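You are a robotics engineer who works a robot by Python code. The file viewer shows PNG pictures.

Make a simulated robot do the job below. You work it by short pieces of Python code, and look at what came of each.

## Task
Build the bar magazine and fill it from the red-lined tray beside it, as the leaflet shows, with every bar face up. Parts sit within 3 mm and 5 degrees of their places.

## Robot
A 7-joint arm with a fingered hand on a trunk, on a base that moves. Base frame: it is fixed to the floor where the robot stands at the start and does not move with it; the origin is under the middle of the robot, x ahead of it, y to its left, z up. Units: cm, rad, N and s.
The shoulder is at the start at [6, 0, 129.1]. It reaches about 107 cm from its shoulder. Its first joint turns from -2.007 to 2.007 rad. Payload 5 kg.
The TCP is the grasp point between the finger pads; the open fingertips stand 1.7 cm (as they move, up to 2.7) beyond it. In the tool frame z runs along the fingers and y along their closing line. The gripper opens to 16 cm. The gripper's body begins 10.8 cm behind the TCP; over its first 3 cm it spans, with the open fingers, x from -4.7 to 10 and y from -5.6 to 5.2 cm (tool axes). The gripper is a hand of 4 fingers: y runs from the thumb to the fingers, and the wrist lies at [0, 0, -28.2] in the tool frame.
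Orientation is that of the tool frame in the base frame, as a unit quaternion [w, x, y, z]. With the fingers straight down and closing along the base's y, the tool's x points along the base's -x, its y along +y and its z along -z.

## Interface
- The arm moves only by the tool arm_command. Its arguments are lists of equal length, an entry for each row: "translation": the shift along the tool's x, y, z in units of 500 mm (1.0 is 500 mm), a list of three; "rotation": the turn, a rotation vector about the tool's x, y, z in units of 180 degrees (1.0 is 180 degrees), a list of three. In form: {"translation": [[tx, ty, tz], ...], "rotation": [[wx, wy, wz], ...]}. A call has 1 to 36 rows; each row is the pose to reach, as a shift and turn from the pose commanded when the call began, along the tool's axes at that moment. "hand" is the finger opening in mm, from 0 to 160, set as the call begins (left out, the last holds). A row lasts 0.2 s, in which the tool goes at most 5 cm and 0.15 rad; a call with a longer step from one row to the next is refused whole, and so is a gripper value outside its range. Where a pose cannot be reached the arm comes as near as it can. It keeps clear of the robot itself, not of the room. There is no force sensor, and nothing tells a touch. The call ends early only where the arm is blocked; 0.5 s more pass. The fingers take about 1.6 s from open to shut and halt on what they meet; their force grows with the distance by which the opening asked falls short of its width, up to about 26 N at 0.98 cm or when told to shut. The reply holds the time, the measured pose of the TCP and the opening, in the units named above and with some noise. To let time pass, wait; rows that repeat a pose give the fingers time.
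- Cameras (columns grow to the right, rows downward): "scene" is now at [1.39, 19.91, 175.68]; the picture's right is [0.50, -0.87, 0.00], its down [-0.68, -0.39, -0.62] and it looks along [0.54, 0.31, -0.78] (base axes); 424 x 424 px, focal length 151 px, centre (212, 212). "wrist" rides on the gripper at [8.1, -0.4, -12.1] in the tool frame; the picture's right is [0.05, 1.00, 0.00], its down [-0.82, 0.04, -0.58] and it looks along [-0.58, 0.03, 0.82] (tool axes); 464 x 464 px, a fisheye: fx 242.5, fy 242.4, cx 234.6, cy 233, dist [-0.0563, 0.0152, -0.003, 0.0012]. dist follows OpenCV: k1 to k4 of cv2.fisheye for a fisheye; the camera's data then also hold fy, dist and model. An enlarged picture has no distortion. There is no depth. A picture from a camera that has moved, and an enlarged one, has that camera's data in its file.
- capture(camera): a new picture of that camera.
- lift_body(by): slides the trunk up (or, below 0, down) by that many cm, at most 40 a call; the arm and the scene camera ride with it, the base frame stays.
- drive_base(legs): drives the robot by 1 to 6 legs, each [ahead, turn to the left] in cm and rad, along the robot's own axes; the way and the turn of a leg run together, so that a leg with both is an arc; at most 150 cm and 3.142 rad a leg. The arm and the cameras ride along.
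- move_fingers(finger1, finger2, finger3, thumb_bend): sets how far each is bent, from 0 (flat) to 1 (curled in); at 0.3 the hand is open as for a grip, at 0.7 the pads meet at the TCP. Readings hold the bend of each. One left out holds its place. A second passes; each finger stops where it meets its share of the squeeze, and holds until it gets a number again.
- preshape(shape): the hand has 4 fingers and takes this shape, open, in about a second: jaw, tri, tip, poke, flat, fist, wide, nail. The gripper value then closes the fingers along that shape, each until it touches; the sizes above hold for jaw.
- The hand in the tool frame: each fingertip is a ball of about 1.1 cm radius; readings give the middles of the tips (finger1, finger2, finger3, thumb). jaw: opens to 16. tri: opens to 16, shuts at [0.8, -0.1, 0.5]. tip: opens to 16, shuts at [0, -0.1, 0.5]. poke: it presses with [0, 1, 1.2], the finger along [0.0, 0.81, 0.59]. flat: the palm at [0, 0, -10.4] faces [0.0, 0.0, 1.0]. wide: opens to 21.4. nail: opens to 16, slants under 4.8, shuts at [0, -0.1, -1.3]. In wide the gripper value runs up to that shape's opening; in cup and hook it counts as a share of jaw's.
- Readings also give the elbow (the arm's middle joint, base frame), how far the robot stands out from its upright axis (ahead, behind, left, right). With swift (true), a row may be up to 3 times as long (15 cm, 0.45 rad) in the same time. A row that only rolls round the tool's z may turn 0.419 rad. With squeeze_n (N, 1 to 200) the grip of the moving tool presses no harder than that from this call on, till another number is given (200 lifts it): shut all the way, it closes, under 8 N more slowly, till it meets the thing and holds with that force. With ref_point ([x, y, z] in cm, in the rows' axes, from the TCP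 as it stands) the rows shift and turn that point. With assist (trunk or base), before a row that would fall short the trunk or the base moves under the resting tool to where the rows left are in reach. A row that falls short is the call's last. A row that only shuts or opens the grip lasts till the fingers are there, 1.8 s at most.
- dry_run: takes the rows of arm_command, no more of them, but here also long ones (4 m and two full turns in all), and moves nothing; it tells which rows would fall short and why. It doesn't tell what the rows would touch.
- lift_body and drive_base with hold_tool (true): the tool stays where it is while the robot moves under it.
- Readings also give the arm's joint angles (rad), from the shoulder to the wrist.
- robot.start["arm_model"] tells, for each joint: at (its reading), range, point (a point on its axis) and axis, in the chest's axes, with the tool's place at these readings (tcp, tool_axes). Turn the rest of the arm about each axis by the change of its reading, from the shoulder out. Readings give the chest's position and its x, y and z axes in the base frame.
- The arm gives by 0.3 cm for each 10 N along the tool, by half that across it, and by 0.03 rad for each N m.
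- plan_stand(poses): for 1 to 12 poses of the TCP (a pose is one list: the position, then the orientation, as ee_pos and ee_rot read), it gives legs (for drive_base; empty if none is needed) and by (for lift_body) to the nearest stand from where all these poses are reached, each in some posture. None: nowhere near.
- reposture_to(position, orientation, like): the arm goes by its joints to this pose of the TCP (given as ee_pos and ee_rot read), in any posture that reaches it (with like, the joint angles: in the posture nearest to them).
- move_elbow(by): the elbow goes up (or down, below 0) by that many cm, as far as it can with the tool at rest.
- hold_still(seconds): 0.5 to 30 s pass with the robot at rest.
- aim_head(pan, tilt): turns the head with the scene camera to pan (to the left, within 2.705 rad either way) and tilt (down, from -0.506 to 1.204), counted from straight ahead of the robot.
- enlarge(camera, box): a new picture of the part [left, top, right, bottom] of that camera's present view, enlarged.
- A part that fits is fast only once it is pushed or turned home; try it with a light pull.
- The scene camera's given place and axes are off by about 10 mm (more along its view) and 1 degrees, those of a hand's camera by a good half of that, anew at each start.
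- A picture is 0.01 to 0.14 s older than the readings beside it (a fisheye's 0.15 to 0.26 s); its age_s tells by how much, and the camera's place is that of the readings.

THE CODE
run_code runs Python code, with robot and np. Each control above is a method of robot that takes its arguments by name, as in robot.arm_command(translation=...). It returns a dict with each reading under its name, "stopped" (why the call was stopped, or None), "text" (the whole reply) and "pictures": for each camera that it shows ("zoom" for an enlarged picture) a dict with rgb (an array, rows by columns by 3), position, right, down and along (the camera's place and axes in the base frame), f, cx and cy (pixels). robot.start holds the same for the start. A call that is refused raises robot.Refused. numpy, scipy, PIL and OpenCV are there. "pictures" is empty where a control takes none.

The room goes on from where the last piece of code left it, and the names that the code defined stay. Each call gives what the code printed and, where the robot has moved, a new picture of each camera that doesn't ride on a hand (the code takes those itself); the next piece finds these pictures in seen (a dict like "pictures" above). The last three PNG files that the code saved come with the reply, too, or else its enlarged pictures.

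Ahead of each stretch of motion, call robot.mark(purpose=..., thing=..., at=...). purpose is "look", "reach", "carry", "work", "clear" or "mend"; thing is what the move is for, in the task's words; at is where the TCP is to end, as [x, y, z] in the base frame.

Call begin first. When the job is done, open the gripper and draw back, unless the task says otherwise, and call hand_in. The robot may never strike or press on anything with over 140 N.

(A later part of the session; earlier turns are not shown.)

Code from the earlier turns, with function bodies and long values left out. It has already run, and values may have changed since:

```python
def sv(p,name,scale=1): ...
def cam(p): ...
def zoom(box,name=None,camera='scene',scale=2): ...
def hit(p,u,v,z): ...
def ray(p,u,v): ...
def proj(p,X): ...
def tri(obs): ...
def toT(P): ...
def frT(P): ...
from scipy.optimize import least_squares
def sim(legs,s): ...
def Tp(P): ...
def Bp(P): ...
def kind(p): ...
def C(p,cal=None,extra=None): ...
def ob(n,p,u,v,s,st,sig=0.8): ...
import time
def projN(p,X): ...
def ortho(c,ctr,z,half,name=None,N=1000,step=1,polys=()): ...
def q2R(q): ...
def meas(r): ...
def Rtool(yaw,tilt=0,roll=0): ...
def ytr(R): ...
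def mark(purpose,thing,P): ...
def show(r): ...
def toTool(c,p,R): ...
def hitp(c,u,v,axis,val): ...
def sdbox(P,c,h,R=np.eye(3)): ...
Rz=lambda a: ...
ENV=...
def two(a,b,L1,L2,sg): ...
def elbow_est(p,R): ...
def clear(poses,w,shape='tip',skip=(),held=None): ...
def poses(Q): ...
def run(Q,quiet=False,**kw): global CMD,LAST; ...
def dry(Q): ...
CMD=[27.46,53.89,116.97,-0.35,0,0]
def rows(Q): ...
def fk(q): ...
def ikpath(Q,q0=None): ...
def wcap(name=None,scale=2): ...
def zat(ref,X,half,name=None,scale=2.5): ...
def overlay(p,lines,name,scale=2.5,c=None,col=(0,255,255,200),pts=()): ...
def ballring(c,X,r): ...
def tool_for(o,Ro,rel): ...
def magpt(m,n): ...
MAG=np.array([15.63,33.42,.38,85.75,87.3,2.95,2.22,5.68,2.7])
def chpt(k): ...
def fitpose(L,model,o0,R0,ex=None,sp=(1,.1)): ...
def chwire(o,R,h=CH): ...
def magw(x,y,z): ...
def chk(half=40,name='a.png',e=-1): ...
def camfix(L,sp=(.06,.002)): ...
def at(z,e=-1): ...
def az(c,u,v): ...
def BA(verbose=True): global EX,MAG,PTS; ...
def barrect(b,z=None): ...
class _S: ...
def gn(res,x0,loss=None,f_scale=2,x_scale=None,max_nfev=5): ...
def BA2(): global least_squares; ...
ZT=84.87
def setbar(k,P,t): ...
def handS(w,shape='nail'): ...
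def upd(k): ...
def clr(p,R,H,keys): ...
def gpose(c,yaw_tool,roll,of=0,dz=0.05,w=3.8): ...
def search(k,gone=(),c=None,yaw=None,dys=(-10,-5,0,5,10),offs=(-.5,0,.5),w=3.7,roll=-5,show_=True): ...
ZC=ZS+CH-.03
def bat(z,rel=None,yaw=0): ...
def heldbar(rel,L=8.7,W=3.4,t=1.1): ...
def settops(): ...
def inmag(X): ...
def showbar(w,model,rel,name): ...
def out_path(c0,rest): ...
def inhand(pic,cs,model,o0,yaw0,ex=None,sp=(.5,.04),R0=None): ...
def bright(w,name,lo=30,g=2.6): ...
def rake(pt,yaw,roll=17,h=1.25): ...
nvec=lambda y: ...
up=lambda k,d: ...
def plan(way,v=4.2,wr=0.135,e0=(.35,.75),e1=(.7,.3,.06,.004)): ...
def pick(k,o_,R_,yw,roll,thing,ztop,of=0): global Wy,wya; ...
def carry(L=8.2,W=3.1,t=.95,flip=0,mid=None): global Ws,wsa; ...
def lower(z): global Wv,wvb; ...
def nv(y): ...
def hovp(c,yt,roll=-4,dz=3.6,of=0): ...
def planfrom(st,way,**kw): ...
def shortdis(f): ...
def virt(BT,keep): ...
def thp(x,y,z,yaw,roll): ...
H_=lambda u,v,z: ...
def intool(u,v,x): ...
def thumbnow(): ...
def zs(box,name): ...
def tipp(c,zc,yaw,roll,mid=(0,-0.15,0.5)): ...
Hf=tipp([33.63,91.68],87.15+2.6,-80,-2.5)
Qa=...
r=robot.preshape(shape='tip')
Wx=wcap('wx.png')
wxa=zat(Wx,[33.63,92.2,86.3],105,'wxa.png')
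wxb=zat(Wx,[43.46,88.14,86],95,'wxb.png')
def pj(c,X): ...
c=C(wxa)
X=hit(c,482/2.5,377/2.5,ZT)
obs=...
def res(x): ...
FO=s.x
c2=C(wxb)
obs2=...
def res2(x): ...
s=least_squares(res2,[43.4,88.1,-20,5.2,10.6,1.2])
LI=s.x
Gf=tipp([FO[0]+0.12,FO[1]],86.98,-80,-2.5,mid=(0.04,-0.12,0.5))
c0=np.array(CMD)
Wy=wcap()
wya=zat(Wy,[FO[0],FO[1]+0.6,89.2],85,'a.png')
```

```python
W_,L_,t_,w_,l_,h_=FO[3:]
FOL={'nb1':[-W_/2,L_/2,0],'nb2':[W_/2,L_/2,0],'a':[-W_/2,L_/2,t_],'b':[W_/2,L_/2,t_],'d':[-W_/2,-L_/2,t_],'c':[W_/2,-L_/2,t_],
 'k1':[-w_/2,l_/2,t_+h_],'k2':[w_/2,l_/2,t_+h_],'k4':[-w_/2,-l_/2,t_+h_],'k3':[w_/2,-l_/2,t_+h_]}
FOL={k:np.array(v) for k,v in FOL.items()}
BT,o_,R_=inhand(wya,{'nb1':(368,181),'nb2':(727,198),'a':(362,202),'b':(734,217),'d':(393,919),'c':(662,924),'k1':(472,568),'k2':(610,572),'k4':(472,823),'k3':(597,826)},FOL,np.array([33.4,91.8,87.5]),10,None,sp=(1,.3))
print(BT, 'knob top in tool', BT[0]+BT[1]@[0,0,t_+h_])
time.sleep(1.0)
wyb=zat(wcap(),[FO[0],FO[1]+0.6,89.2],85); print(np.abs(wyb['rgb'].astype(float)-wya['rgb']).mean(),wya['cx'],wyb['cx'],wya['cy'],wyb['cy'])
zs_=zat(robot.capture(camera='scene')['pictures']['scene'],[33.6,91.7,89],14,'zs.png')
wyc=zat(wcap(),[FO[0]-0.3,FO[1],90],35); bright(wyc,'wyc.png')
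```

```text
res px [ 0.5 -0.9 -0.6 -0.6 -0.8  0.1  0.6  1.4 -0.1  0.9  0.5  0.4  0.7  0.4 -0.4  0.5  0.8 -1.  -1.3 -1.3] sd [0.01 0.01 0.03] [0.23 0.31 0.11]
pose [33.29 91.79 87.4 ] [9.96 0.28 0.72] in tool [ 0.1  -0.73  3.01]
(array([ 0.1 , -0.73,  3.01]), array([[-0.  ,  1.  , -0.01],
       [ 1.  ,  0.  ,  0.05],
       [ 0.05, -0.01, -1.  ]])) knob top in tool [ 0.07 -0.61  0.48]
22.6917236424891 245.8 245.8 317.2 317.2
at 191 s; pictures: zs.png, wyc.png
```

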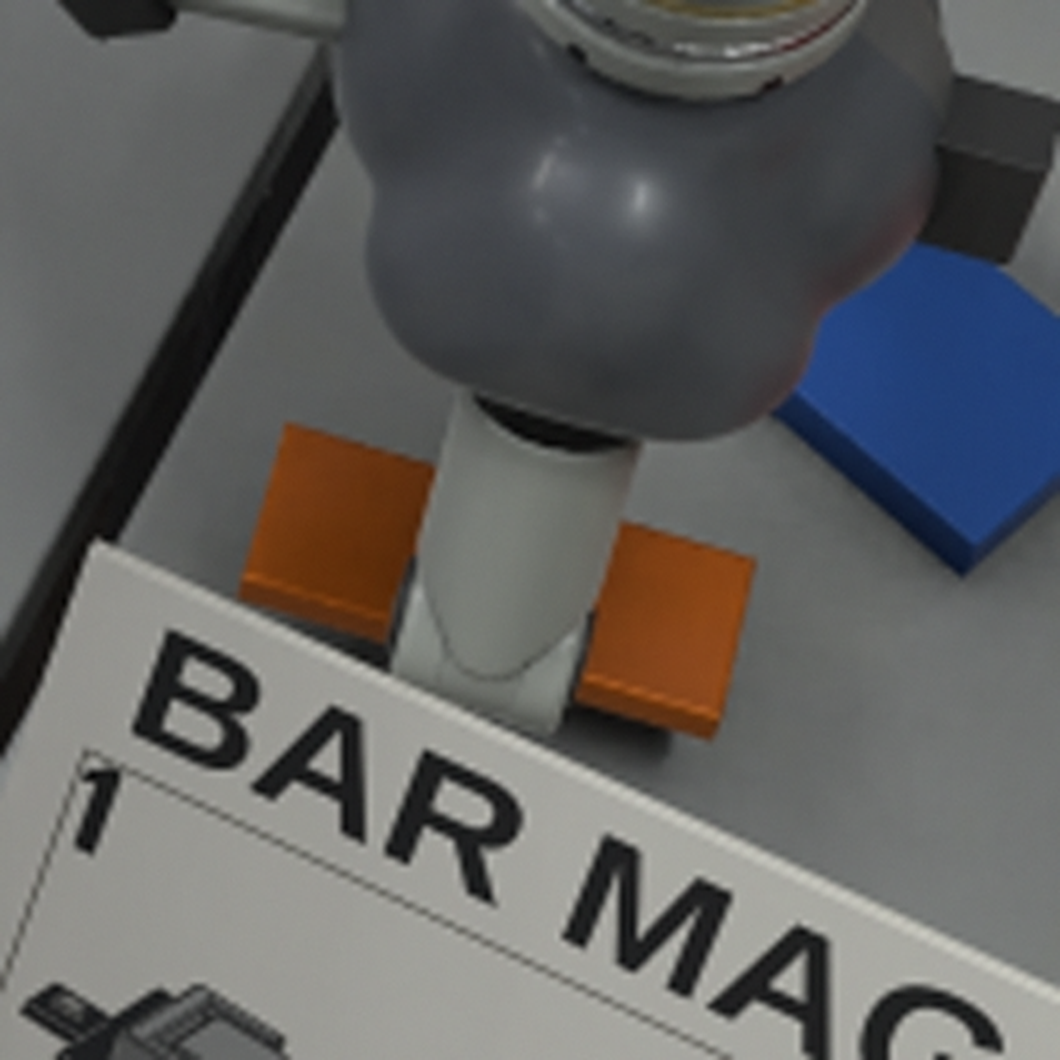

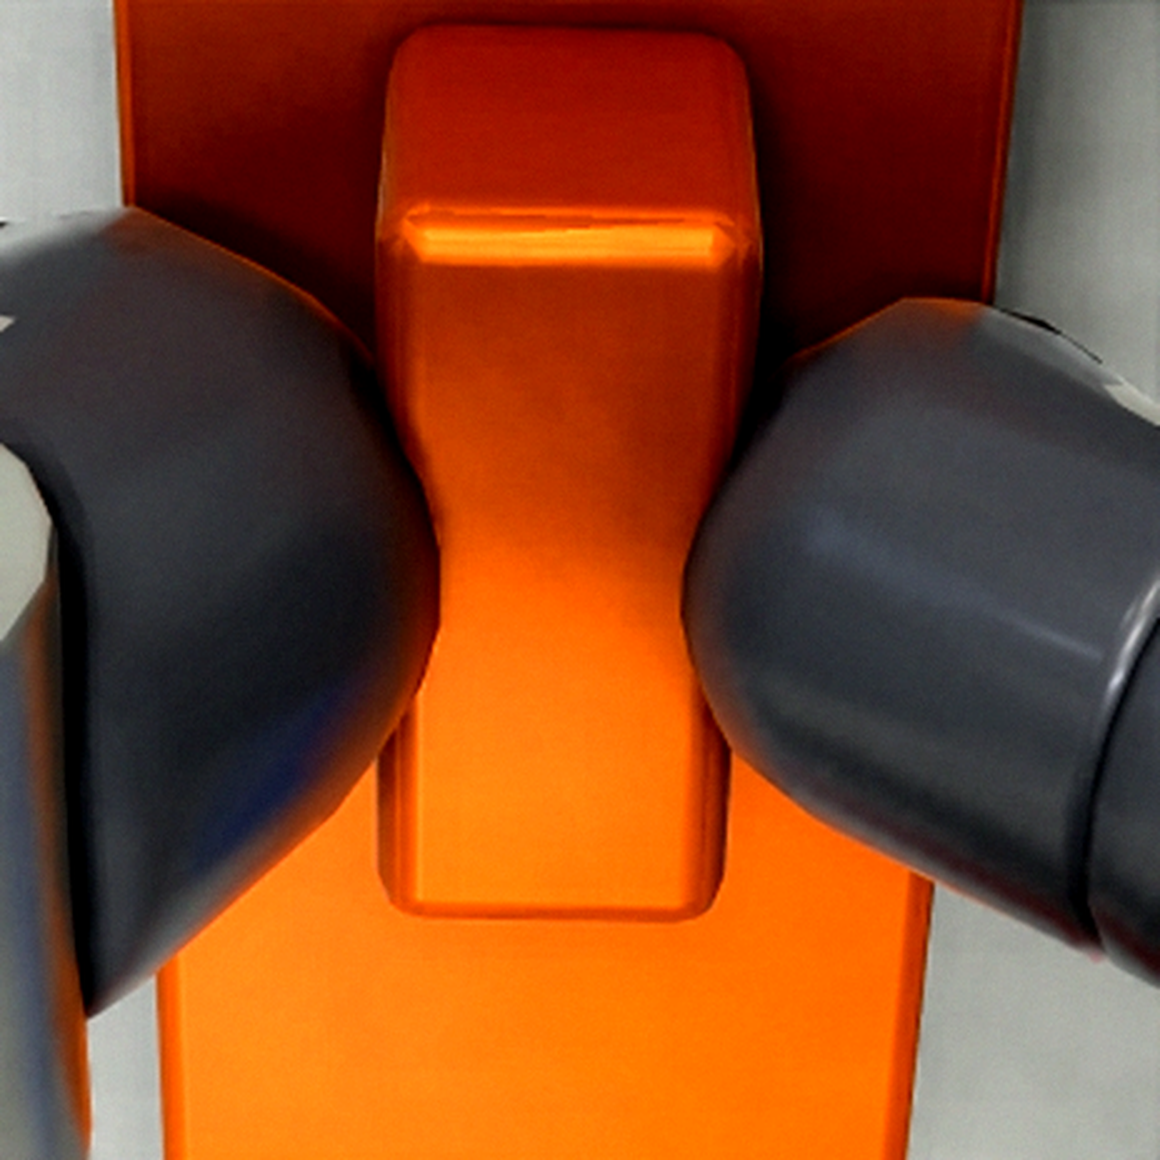

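```python
wyd=zat(wcap(),[FO[0],FO[1]+0.6,89.2],85,'wyd.png')
print(np.abs(wyd['rgb'].astype(float)-wyb['rgb']).mean(), wya['rgb'].mean(), wyb['rgb'].mean(), wyd['rgb'].mean())
```

```text
9.630028735632184 74.77894000198177 97.47057694213238 87.84157624851368
at 191 s; pictures: wyd.png
```

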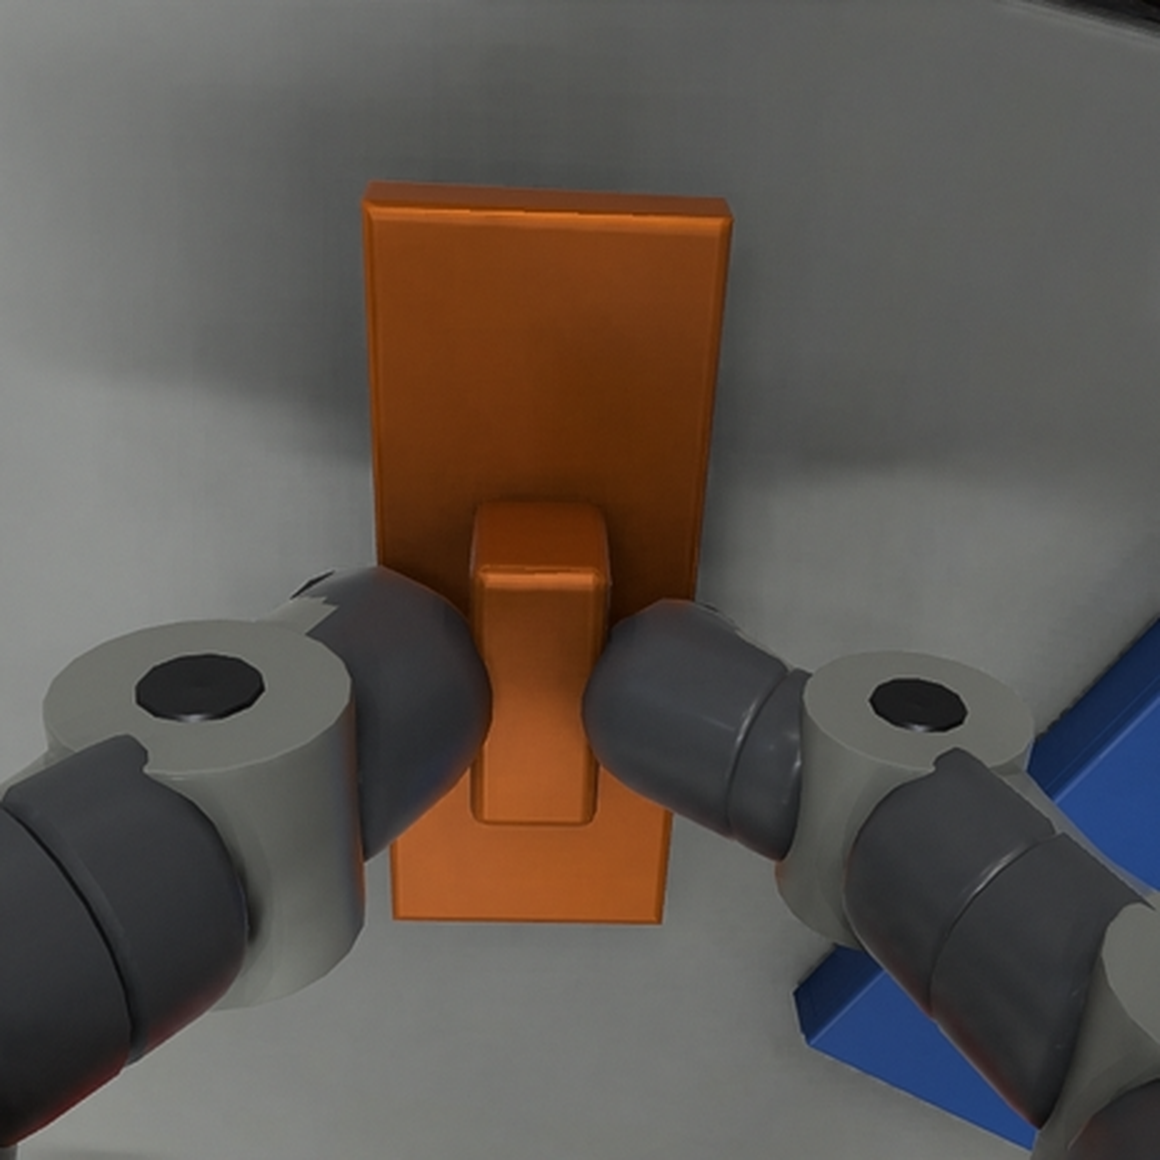

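```python
ENV.pop('fol'); ENV.pop('knob')
h=np.array(bat(ZC+0.55)); print(h); c0=np.array(CMD)
Q=plan([c0+[0,-0.8,3.2,0,0,0],[34,83,97.5,-81,0,-2.7],[34,65,101.5,-84,0,-2.7],[31.5,47,103.8,-87,0,-2.7],[23,36.2,104.2,-89,h[4],h[5]],h+[1.6,0.3,1.2,0,0,0],h],v=3.8,e0=(0.25,0.55,0.85),e1=(0.75,0.45,0.2,0.05,0.004))
cl=clear(poses(Q[1:]),1.2,shape='tip',held=heldbar(BT,8.9,3.55,0.85)); print(len(Q),cl); assert min(v[0] for v in cl.values())>0.45
dry(Q)
run(Q)
Ws=wcap(); wsa=zat(Ws,magw(0,0.6,ZC+0.5),90,'a.png')
```

```text
[ 16.17  33.44 101.89 -89.61   0.72  -2.78]
24 {'ch1': (0.5, 22, 84), 'ch2': (0.5, 22, 88)}
every row is in reach
fingertips at the last pose, as now bent (base frame): [[88.1, 28.6, 102.3], [79.8, 23.1, 101.5], [89.8, 22.9, 102.4], [76.8, 22.2, 101.4]]
t 195.5 stopped None | tcp [ 16.22  33.41 101.83] ytr [-89.35   0.62  -2.61] | open 1.17 | q [ 0.76  0.68  0.02  2.08 -0.06  0.39 -0.9 ] | elbow [  1.58  46.03 165.43] chest z 137.7
   tips [[3.0, 9.93, 0.31], [0.04, 0.8, 0.62], [-2.95, 9.5, 0.43], [-0.03, -2.51, 0.24]] bend [0.23, 0.71, 0.27, 0.64]
   err [ 0.05 -0.03 -0.06] [0.1  0.16 0.25]
at 195 s; pictures: scene, a.png
```

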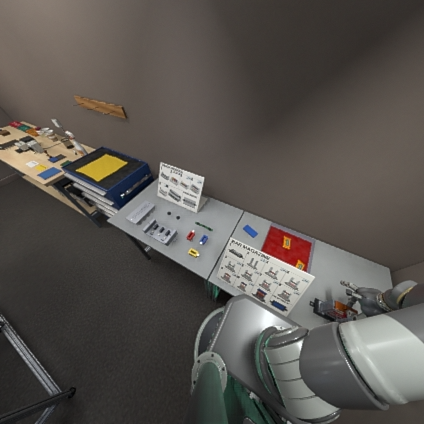

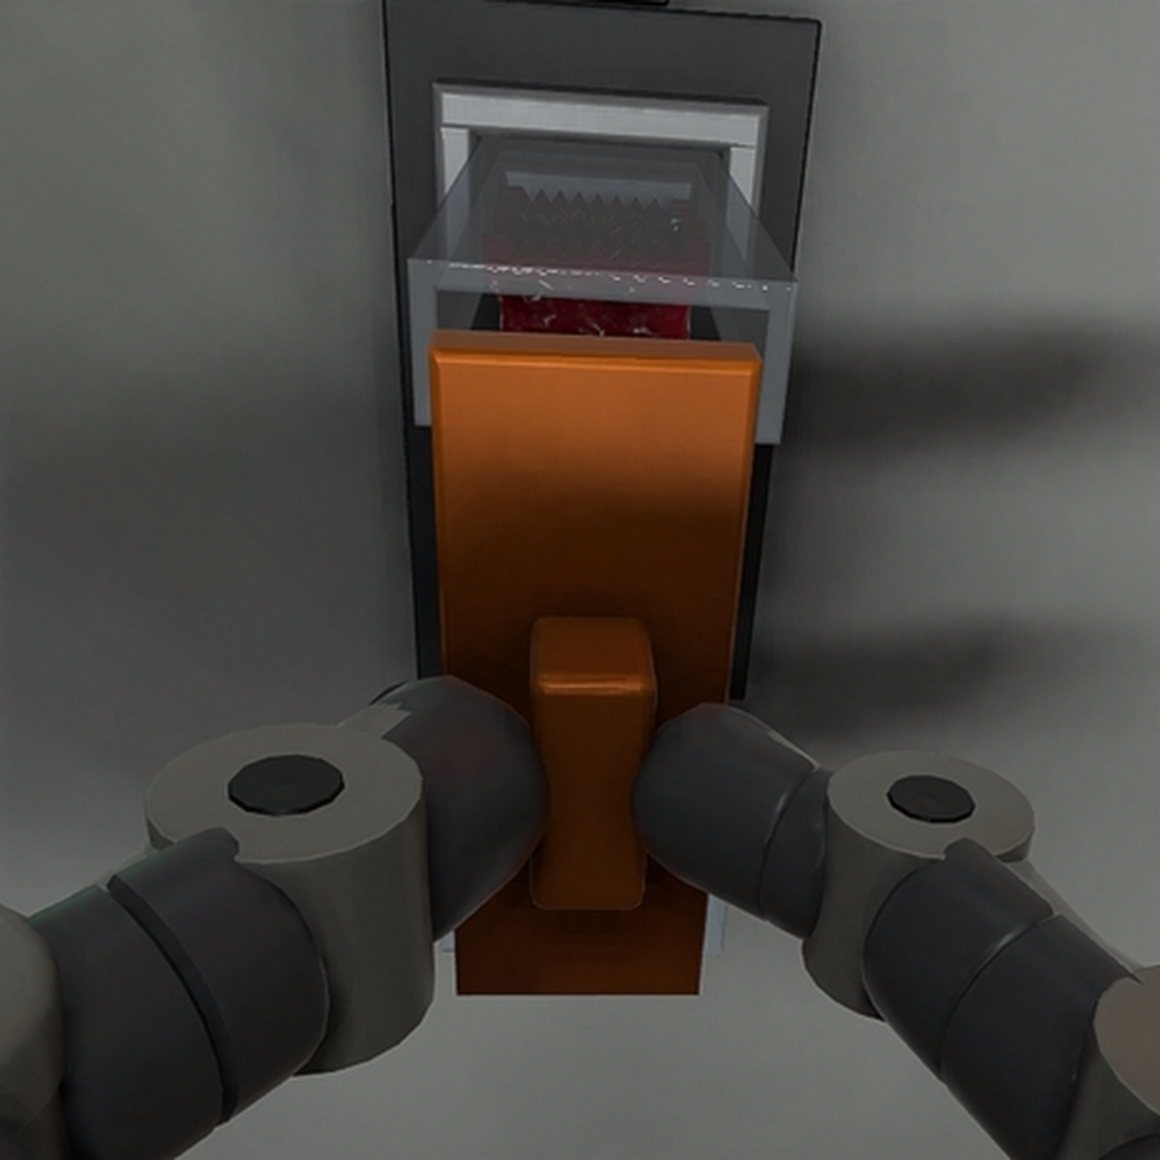

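```python
ex=camfix([(wsa,2.5,'oc_F_L',433,82),(wsa,2.5,'oc_B_L',769,102),(wsa,2.5,'LwF',408,259),(wsa,2.5,'LwB',798,282),(wsa,2.5,'LfF',416,426),(wsa,2.5,'LfB',780,444),(wsa,2.5,'RwF',442,952),(wsa,2.5,'RwB',725,953)])
BT,o_,R_=inhand(wsa,{'nb1':(434,331),'nb2':(756,343),'a':(429,348),'b':(762,361),'d':(457,995),'c':(699,994),'k1':(532,680),'k2':(657,683),'k4':(531,908),'k3':(644,908)},FOL,magw(0,0,98.85),MAG[2],ex,sp=(1,.3))
for sx in(-1,1):
    for sy in(1,-1): print(sx,sy,inmag(o_+R_@[sx*W_/2,sy*L_/2,0]))
c=C(wsa,extra=ex)
for u,v in[(436,287),(769,308),(408,259),(798,282),(442,952),(725,953)]: print(inmag(hit(c,u/2.5,v/2.5,ZC)))
print(np.round(CMD,2),np.round(bat(98.85),2))
```

```text
camfix [0.08 0.02 0.01] [-0.12 -0.06 -0.06] res [-0.2  0.2 -0.1  0.9 -0.2  0.1  0.8 -0.3 -0.1 -0.1  0.6 -0.5  0.2 -0.8 -0.9  1. ]
res px [-0.2 -1.3 -0.4 -0.3 -0.7  0.7  1.6  1.3 -0.1  0.4  0.4  0.6  0.7  0.2 -0.6 -0.   1.  -0.9 -1.2 -0.7] sd [0.01 0.02 0.03] [0.24 0.34 0.12]
pose [15.5  33.44 98.94] [0.39 1.58 0.43] in tool [ 0.05 -0.82  2.92]
-1 1 [-1.85  4.36 99.02]
-1 -1 [-1.84 -4.46 98.95]
1 1 [ 1.66  4.37 98.92]
1 -1 [ 1.67 -4.46 98.85]
[-1.88  4.63 98.3 ]
[ 1.86  4.6  98.3 ]
[-2.17  4.9  98.3 ]
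[ 2.16  4.88 98.3 ]
[-2.19 -4.93 98.3 ]
[ 2.21 -4.84 98.3 ]
[ 16.17  33.44 101.89 -89.61   0.72  -2.78] [ 16.18  33.51 101.82 -89.67   1.15  -4.36]
at 195 s; pictures: none, as the robot has not moved
```

```python
c0=np.array(CMD); b_=c0+[0.12,0.08,-0.42,0,0.15,-0.2]
run([c0+(b_-c0)*0.7,b_,b_])
wsb=zat(wcap(),magw(0,0.6,ZC+0.3),88,'a.png')
```

```text
t 196.1 stopped None | tcp [ 16.24  33.49 101.56] ytr [-89.27   0.99  -2.89] | open 1.17 | q [ 0.76  0.69  0.02  2.09 -0.06  0.37 -0.89] | elbow [  1.57  45.82 164.93] chest z 137.7
   tips [[3.0, 9.93, 0.31], [0.04, 0.8, 0.62], [-2.95, 9.5, 0.43], [-0.03, -2.51, 0.24]] bend [0.23, 0.71, 0.27, 0.64]
   err [-0.05 -0.03  0.09] [-0.12  0.09  0.33]
at 196 s; pictures: scene, a.png
```

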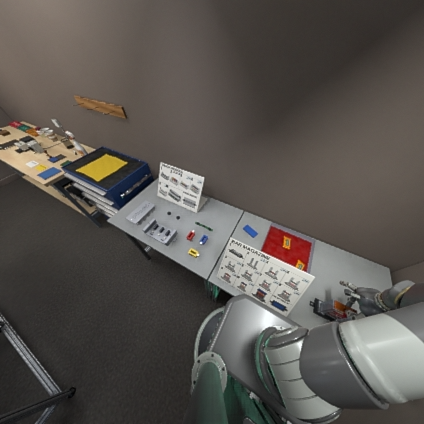

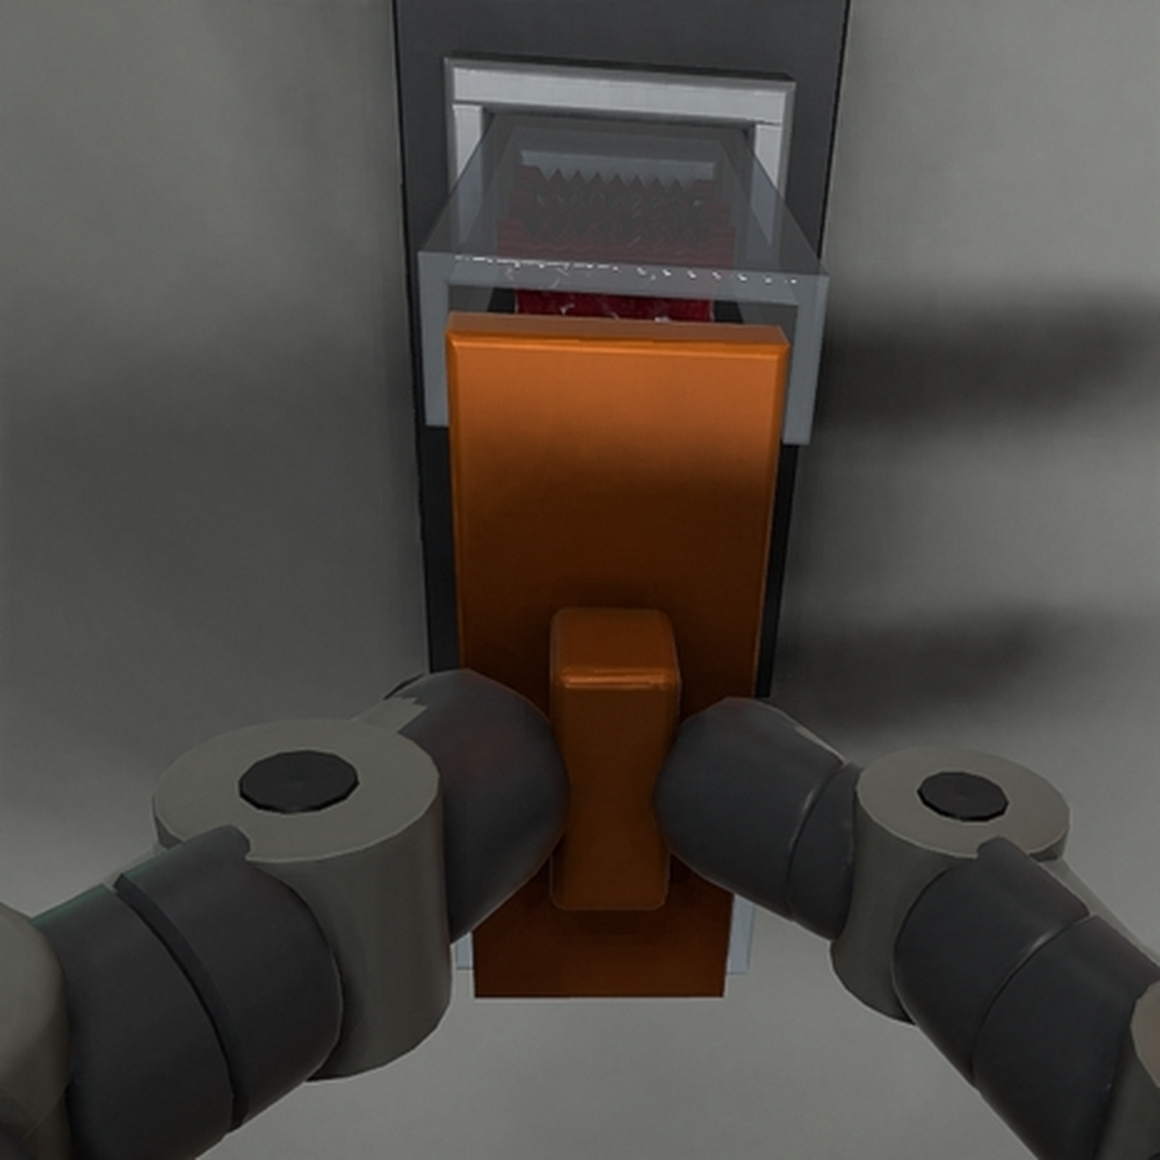

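```python
ex=camfix([(wsb,2.5,'oc_F_L',445,58),(wsb,2.5,'oc_B_L',795,82),(wsb,2.5,'LwF',419,251),(wsb,2.5,'LwB',829,276),(wsb,2.5,'LfF',427,425),(wsb,2.5,'LfB',810,444),(wsb,2.5,'RwF',456,969),(wsb,2.5,'RwB',749,973)])
BT,o_,R_=inhand(wsb,{'nb1':(450,311),'nb2':(782,326),'a':(445,330),'b':(789,344),'d':(475,996),'c':(724,997),'k1':(552,674),'k2':(680,679),'k4':(551,908),'k3':(667,909)},FOL,magw(0,0,98.55),MAG[2],ex,sp=(1,.3))
for sx in(-1,1):
    for sy in(1,-1): print(sx,sy,inmag(o_+R_@[sx*W_/2,sy*L_/2,0]))
c=C(wsb,extra=ex)
for u,v in[(448,281),(799,305),(456,969),(749,973)]: print(inmag(hit(c,u/2.5,v/2.5,ZC)))
print(np.round(CMD,2),np.round(bat(98.5),2))
```

```text
camfix [-0.07  0.05  0.1 ] [-0.    0.04  0.01] res [-0.2  0.3  0.4 -0.2 -0.7  0.4  0.5 -0.6 -0.2  0.2  0.2 -0.3 -0.  -0.1 -0.3  0.4]
res px [-0.1 -0.6  0.1 -0.7 -0.8  1.1  1.7  1.5 -0.3  0.7  0.4  0.3  0.4  0.3 -0.5 -0.6  0.7 -0.7 -1.2 -0.8] sd [0.01 0.02 0.03] [0.23 0.32 0.12]
pose [15.52 33.51 98.59] [0.43 1.36 0.51] in tool [ 0.04 -0.92  2.83]
-1 1 [-1.83  4.43 98.67]
-1 -1 [-1.82 -4.4  98.59]
1 1 [ 1.68  4.44 98.59]
1 -1 [ 1.69 -4.39 98.51]
[-1.87  4.63 98.3 ]
[ 1.88  4.57 98.3 ]
[-2.18 -4.9  98.3 ]
[ 2.19 -4.87 98.3 ]
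[ 16.29  33.52 101.47 -89.61   0.87  -2.98] [ 16.29  33.52 101.39 -89.72   1.38  -4.34]
at 196 s; pictures: none, as the robot has not moved
```

```python
c0=np.array(CMD); b_=c0+[0.1,0.0,0,0,0,0]
run([b_+[0,0,-d,0,0,0] for d in (0.05,0.25,0.55,0.9,1.0,1.0)])
wsc=zat(wcap(),magw(0,0.8,ZC),92,'a.png')
```

```text
t 197.4 stopped None | tcp [ 16.41  33.53 100.6 ] ytr [-89.36   0.92  -2.98] | open 1.17 | q [ 0.75  0.71  0.02  2.08 -0.05  0.35 -0.88] | elbow [  1.9   45.36 164.28] chest z 137.7
   tips [[3.0, 9.93, 0.31], [0.04, 0.8, 0.62], [-2.95, 9.5, 0.43], [-0.03, -2.51, 0.24]] bend [0.23, 0.71, 0.27, 0.64]
   err [0.02 0.01 0.13] [-0.05 -0.    0.24]
at 197 s; pictures: scene, a.png
```

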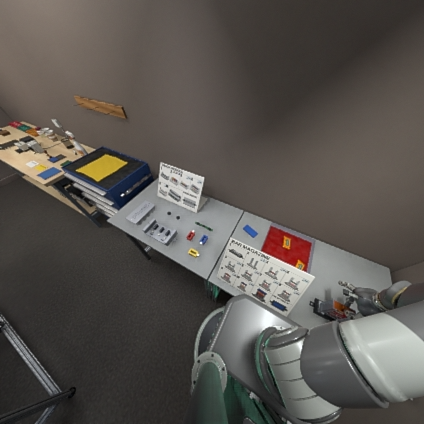

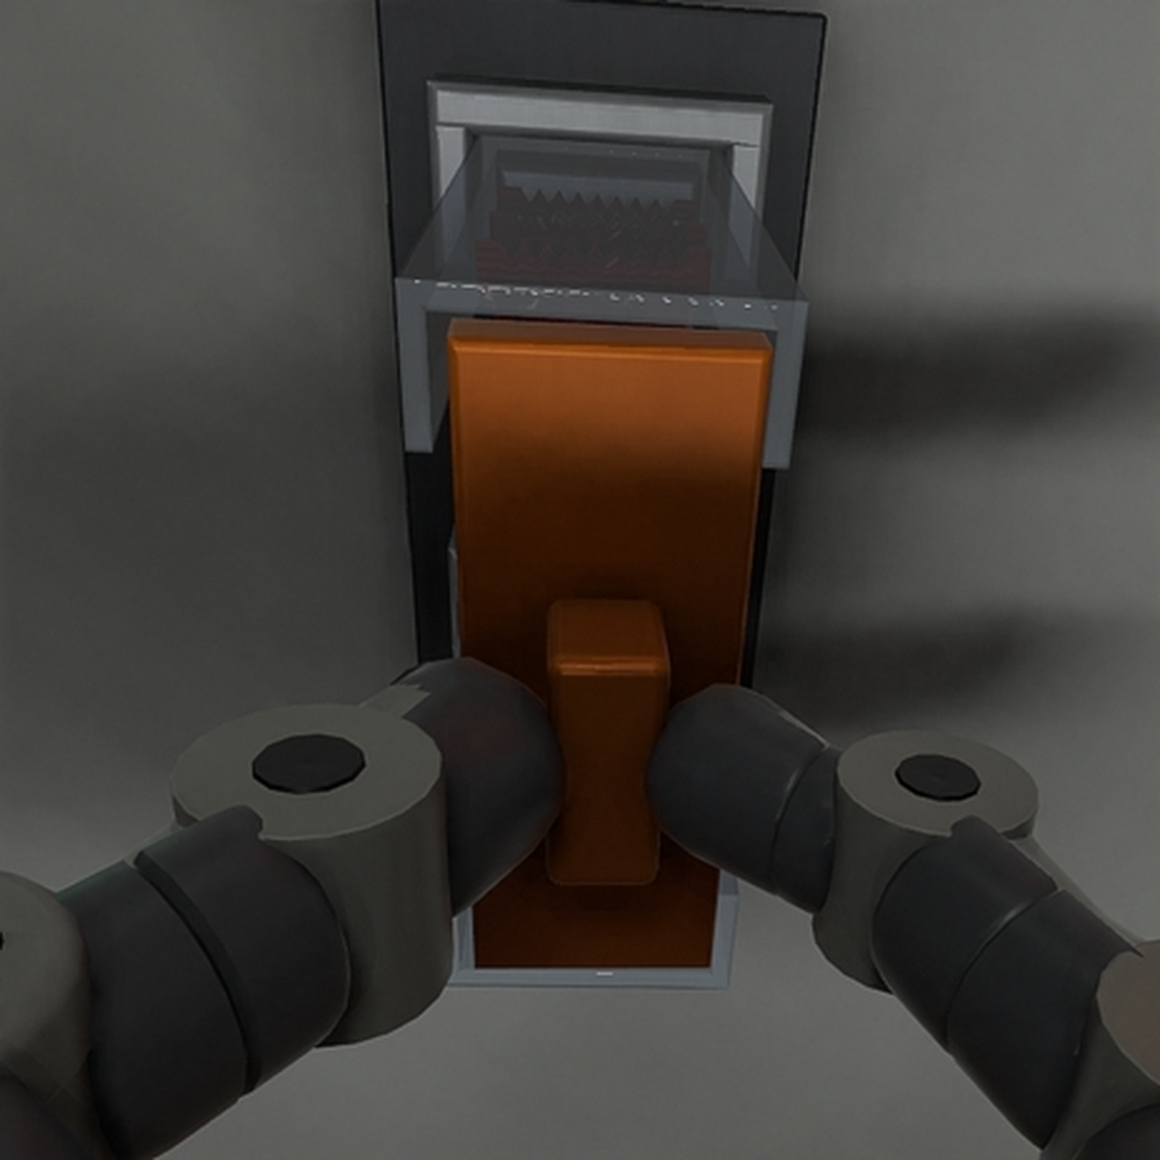

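```python
c0=np.array(CMD); b_=c0+[-0.06,0.02,0,0,0,0]
run([np.r_[b_[:2],z,b_[3:]] for z in (100.0,99.0,97.9,97.0,96.55,96.35,96.33)])
wvb=zat(wcap(),magw(0,1.0,94.5),100,'a.png')
```

```text
t 198.9 stopped None | tcp [16.4  33.39 96.57] ytr [-89.37   1.08  -2.96] | open 1.18 | q [ 0.76  0.81  0.02  2.05 -0.04  0.27 -0.86] | elbow [  3.86  43.59 161.56] chest z 137.72
   tips [[3.0, 9.93, 0.31], [-0.04, 0.81, 0.53], [-2.95, 9.5, 0.43], [-0.03, -2.51, 0.24]] bend [0.23, 0.71, 0.27, 0.64]
   err [ 0.07 -0.15  0.24] [-0.21  0.02  0.24]
at 199 s; pictures: scene, a.png
```

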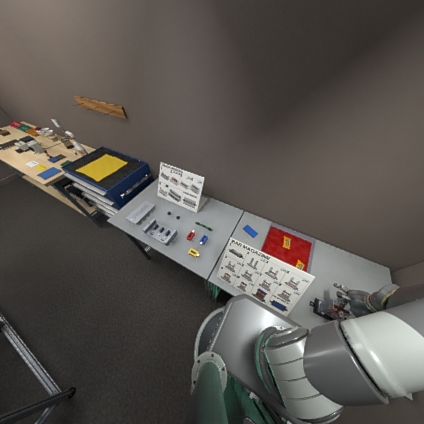

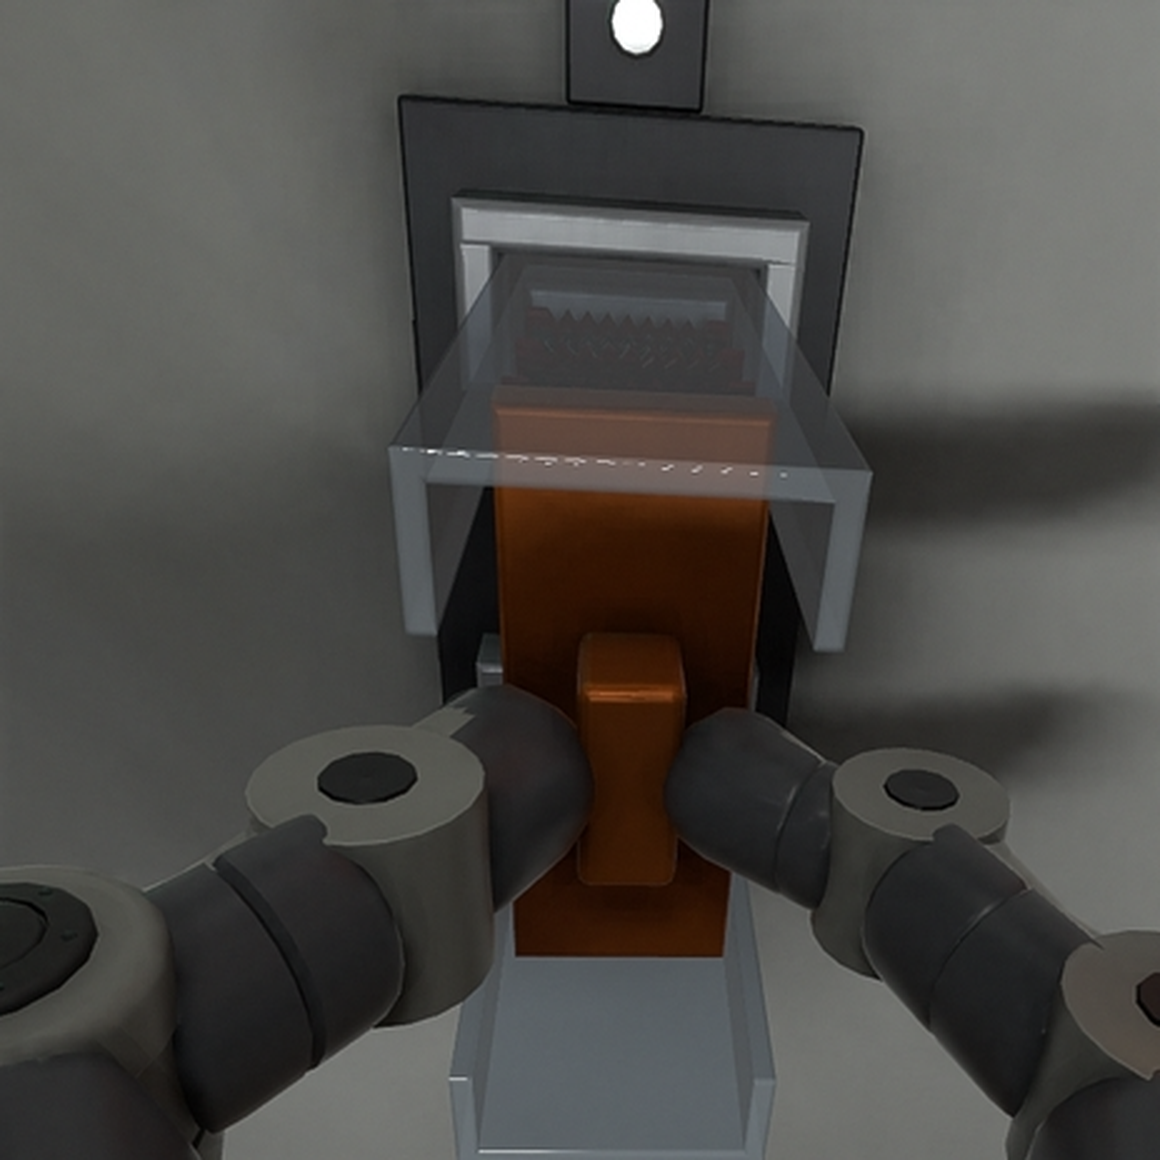

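```python
ex=camfix([(wvb,2.5,'oc_F_L',452,197),(wvb,2.5,'oc_B_L',809,222),(wvb,2.5,'LwF',389,447),(wvb,2.5,'LwB',873,472),(wvb,2.5,'LfF',407,633),(wvb,2.5,'LfB',843,651)])
_,o_,R_=inhand(wvb,{'nb1':(498,388),'nb2':(770,398),'a':(493,402),'b':(775,413),'d':(515,956),'c':(724,957),'k1':(580,689),'k2':(686,692),'k4':(578,884),'k3':(675,885)},FOL,magw(0,0,93.55),MAG[2],ex,sp=(1,.3))
print(inmag(o_))
```

```text
camfix [-0.12  0.06  0.14] [0.02 0.11 0.05] res [-0.3  0.2  0.1 -0.3 -0.3 -0.1  0.  -0.5 -0.3  0.6  0.5  0.1]
res px [-1.  -0.9  0.6 -0.  -1.3  1.1  2.2  1.7  0.1  0.7  0.   0.4  0.3 -0.1 -0.4 -0.4  1.  -1.  -0.9 -1.2] sd [0.01 0.02 0.04] [0.29 0.39 0.14]
pose [15.66 33.43 93.59] [0.59 1.13 0.32] in tool [-0.07 -0.82  2.71]
[ 0.07 -0.07 93.59]
at 199 s; pictures: none, as the robot has not moved
```

```python
mark('clear','follower',[CMD[0],CMD[1],102])
r=robot.preshape(shape='jaw'); print(r['fingertips'],r['stopped'])
wvc=zat(wcap(),magw(0,1.0,94.5),100,'wvc.png')
ENV['lid']=(np.array([LI[0],LI[1],85.45]),[2.6,5.3,0.58],Rz(LI[2]))
Hl=tipp(LI[:2],86.25+2.6,-90+LI[2],-2); print(Hl)
c0=list(CMD)
Qa=plan([np.r_[c0[:2],99.5,c0[3:]],np.r_[c0[:2],102.2,c0[3:]],[22,35,104.7,-90.5,0,-2.5],[33,46,104,-95,0,-2],[39.5,65,100.5,-102.5,0,-2],[42.8,82,96,-108.5,0,-2],list(np.array(Hl)+[0,-0.5,2.4,0,0,0]),Hl],v=4.2)
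print(len(Qa),clear(poses(Qa[:6]),16,shape='jaw'),clear(poses(Qa),6.2,shape='jaw'))
dry(Qa)
```

```text
[[2.97, 9.11, 0.61], [0.04, 8.59, 0.77], [-2.94, 9.08, 0.66], [0.05, -8.65, 0.69]] None
[np.float64(43.50546369702735), np.float64(88.17056416930284), np.float64(89.35493033801492), np.float64(-110.29358474484516), 0, -2]
23 {'ch2': (4.3, 4, 59)} {'table': (2.7, 22, 59), 'ch1': (1.7, 0, 44), 'ch2': (1.7, 0, 14), 'lid': (2.0, 22, 59)}
every row is in reach
fingertips at the last pose, as now bent (base frame): [[99.9, 85.2, 89.1], [99.2, 82.3, 88.9], [99.4, 79.2, 89.1], [82.0, 83.7, 88.4]]
at 200 s; pictures: scene, wvc.png
```

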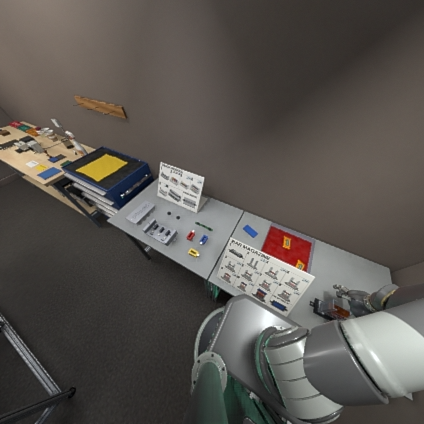

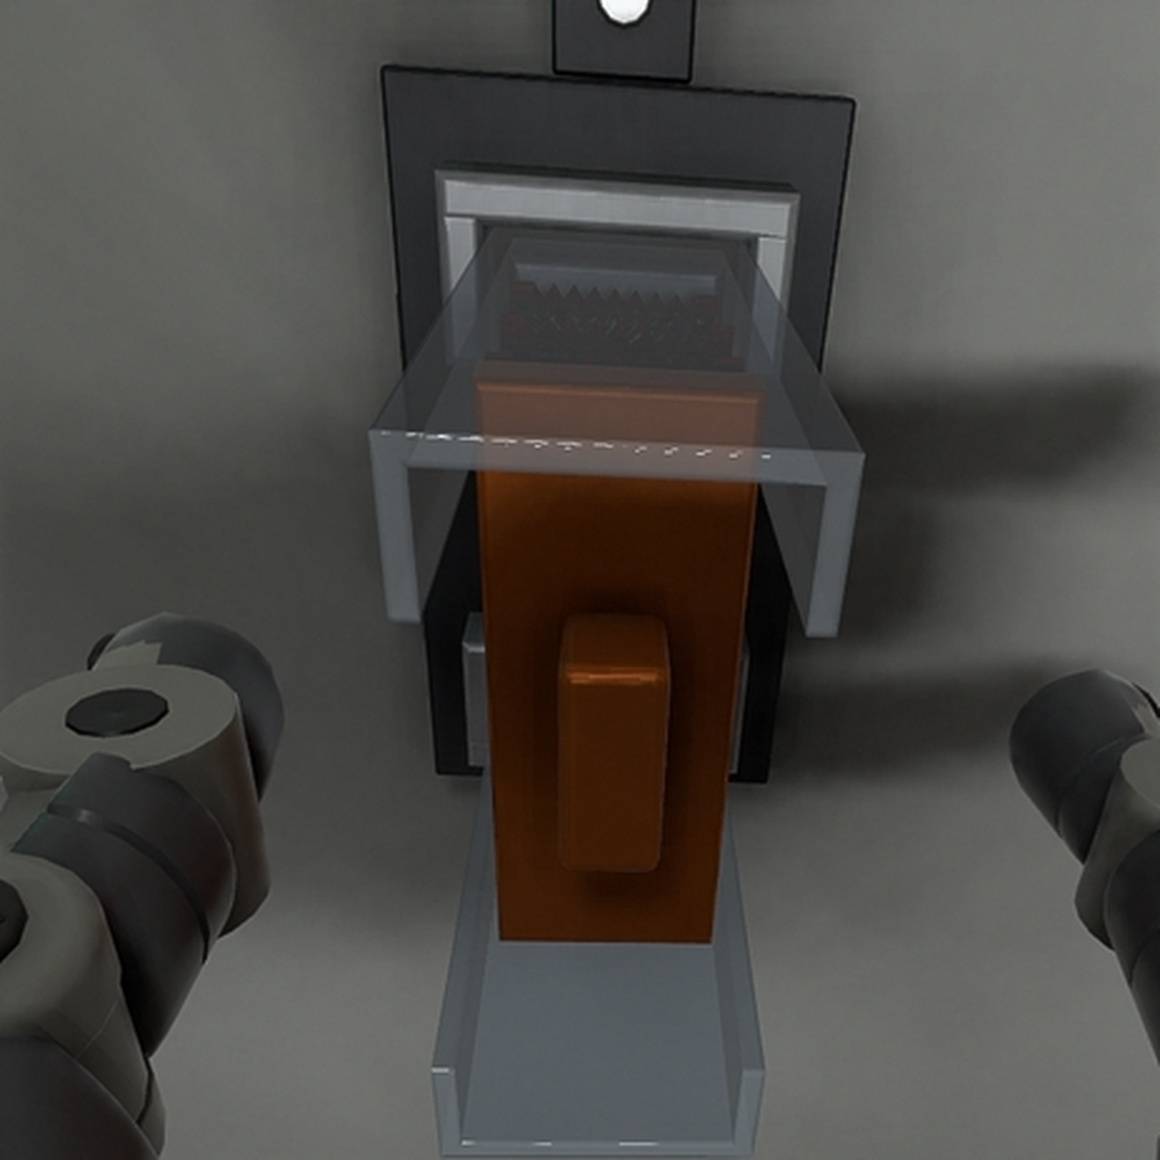

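```python
ex=camfix([(wvc,2.5,'oc_F_L',436,170),(wvc,2.5,'oc_B_L',800,194),(wvc,2.5,'LwF',369,430),(wvc,2.5,'LwB',864,453),(wvc,2.5,'LfF',389,621),(wvc,2.5,'LfB',837,636),(wvc,2.5,'RwF',441,1158),(wvc,2.5,'RwB',755,1159)])
c=C(wvc,extra=ex)
for u,v in[(369,430),(864,453),(389,621),(837,636),(432,1070),(765,1070),(441,1158),(755,1159)]: print(inmag(hit(c,u/2.5,v/2.5,ZC)))
print('base plate',[np.round(inmag(hit(c,u/2.5,v/2.5,ZT+0.6)),2) for u,v in[(381,72),(856,104),(435,775),(768,782)]])
_,o_,R_=inhand(wvc,{'nb1':(480,361),'nb2':(758,373),'a':(475,378),'b':(763,390),'d':(499,941),'c':(712,943),'k1':(563,671),'k2':(670,674),'k4':(560,870),'k3':(659,871)},FOL,magw(0,0,93.55),MAG[2],ex,sp=(1,.3)); print(inmag(o_))
print({k:np.round(inmag(v),2) for k,v in PTS.items() if k[:2] in('oc','co','ci','bo','Lw','Rw','Lf','Rf')})
mark('reach','lid',Hl[:3])
run(Qa,hand=63)
Wx=wcap('wx.png'); wxa=zat(Wx,[LI[0]+0.3,LI[1]+0.8,86],110,'wxa.png')
```

```text
camfix [ 0.02 -0.08  0.03] [ 0.03 -0.02 -0.02] res [-0.4  0.4  0.3  0.3 -0.7 -0.2  1.4  0.2 -0.9  0.4  0.4  0.9 -0.  -1.1  0.2 -1.3]
[-2.16  4.89 98.3 ]
[ 2.15  4.9  98.3 ]
[-2.16  3.11 98.3 ]
[ 2.17  3.12 98.3 ]
[-2.18 -3.17 98.3 ]
[ 2.13 -3.13 98.3 ]
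[-2.18 -4.95 98.3 ]
[ 2.18 -4.97 98.3 ]
base plate [array([-4.02,  6.89, 85.47]), array([ 4.02,  6.92, 85.47]), array([-4.06, -7.12, 85.47]), array([ 4.02, -7.07, 85.47])]
res px [-1.1 -0.4  0.9  0.2 -1.8  0.7  2.3  1.4 -0.1  0.7  0.   0.4 -0.2 -0.2 -0.1 -0.3  1.3 -1.4 -0.5 -1.3] sd [0.01 0.02 0.04] [0.27 0.38 0.14]
pose [15.62 33.45 93.53] [0.51 0.56 0.46] in tool [-0.04 -0.86  2.76]
[ 0.03 -0.04 93.53]
{'LwB': array([ 2.18,  4.89, 98.3 ]), 'LfB': array([ 2.18,  3.09, 98.3 ]), 'LwF': array([-2.18,  4.89, 98.3 ]), 'LfF': array([-2.18,  3.09, 98.3 ]), 'RwB': array([ 2.18, -4.89, 98.3 ]), 'RfB': array([ 2.18, -3.09, 98.3 ]), 'RwF': array([-2.18, -4.89, 98.3 ]), 'RfF': array([-2.18, -3.09, 98.3 ])}
t 204.6 stopped None | tcp [43.48 88.25 89.28] ytr [-110.38    0.     -1.87] | open 6.31 | q [-0.49  1.26 -0.19  1.22  0.07  0.76  0.38] | elbow [ 15.53  81.92 145.73] chest z 137.66
   tips [[3.02, 4.23, 0.55], [-0.01, 4.25, 0.63], [-3.0, 4.21, 0.66], [0.04, -4.51, 0.39]] bend [0.54, 0.54, 0.54, 0.54]
   err [-0.02  0.08 -0.07] [ 0.04  0.13 -0.09]
at 205 s; pictures: scene, wx.png, wxa.png
```

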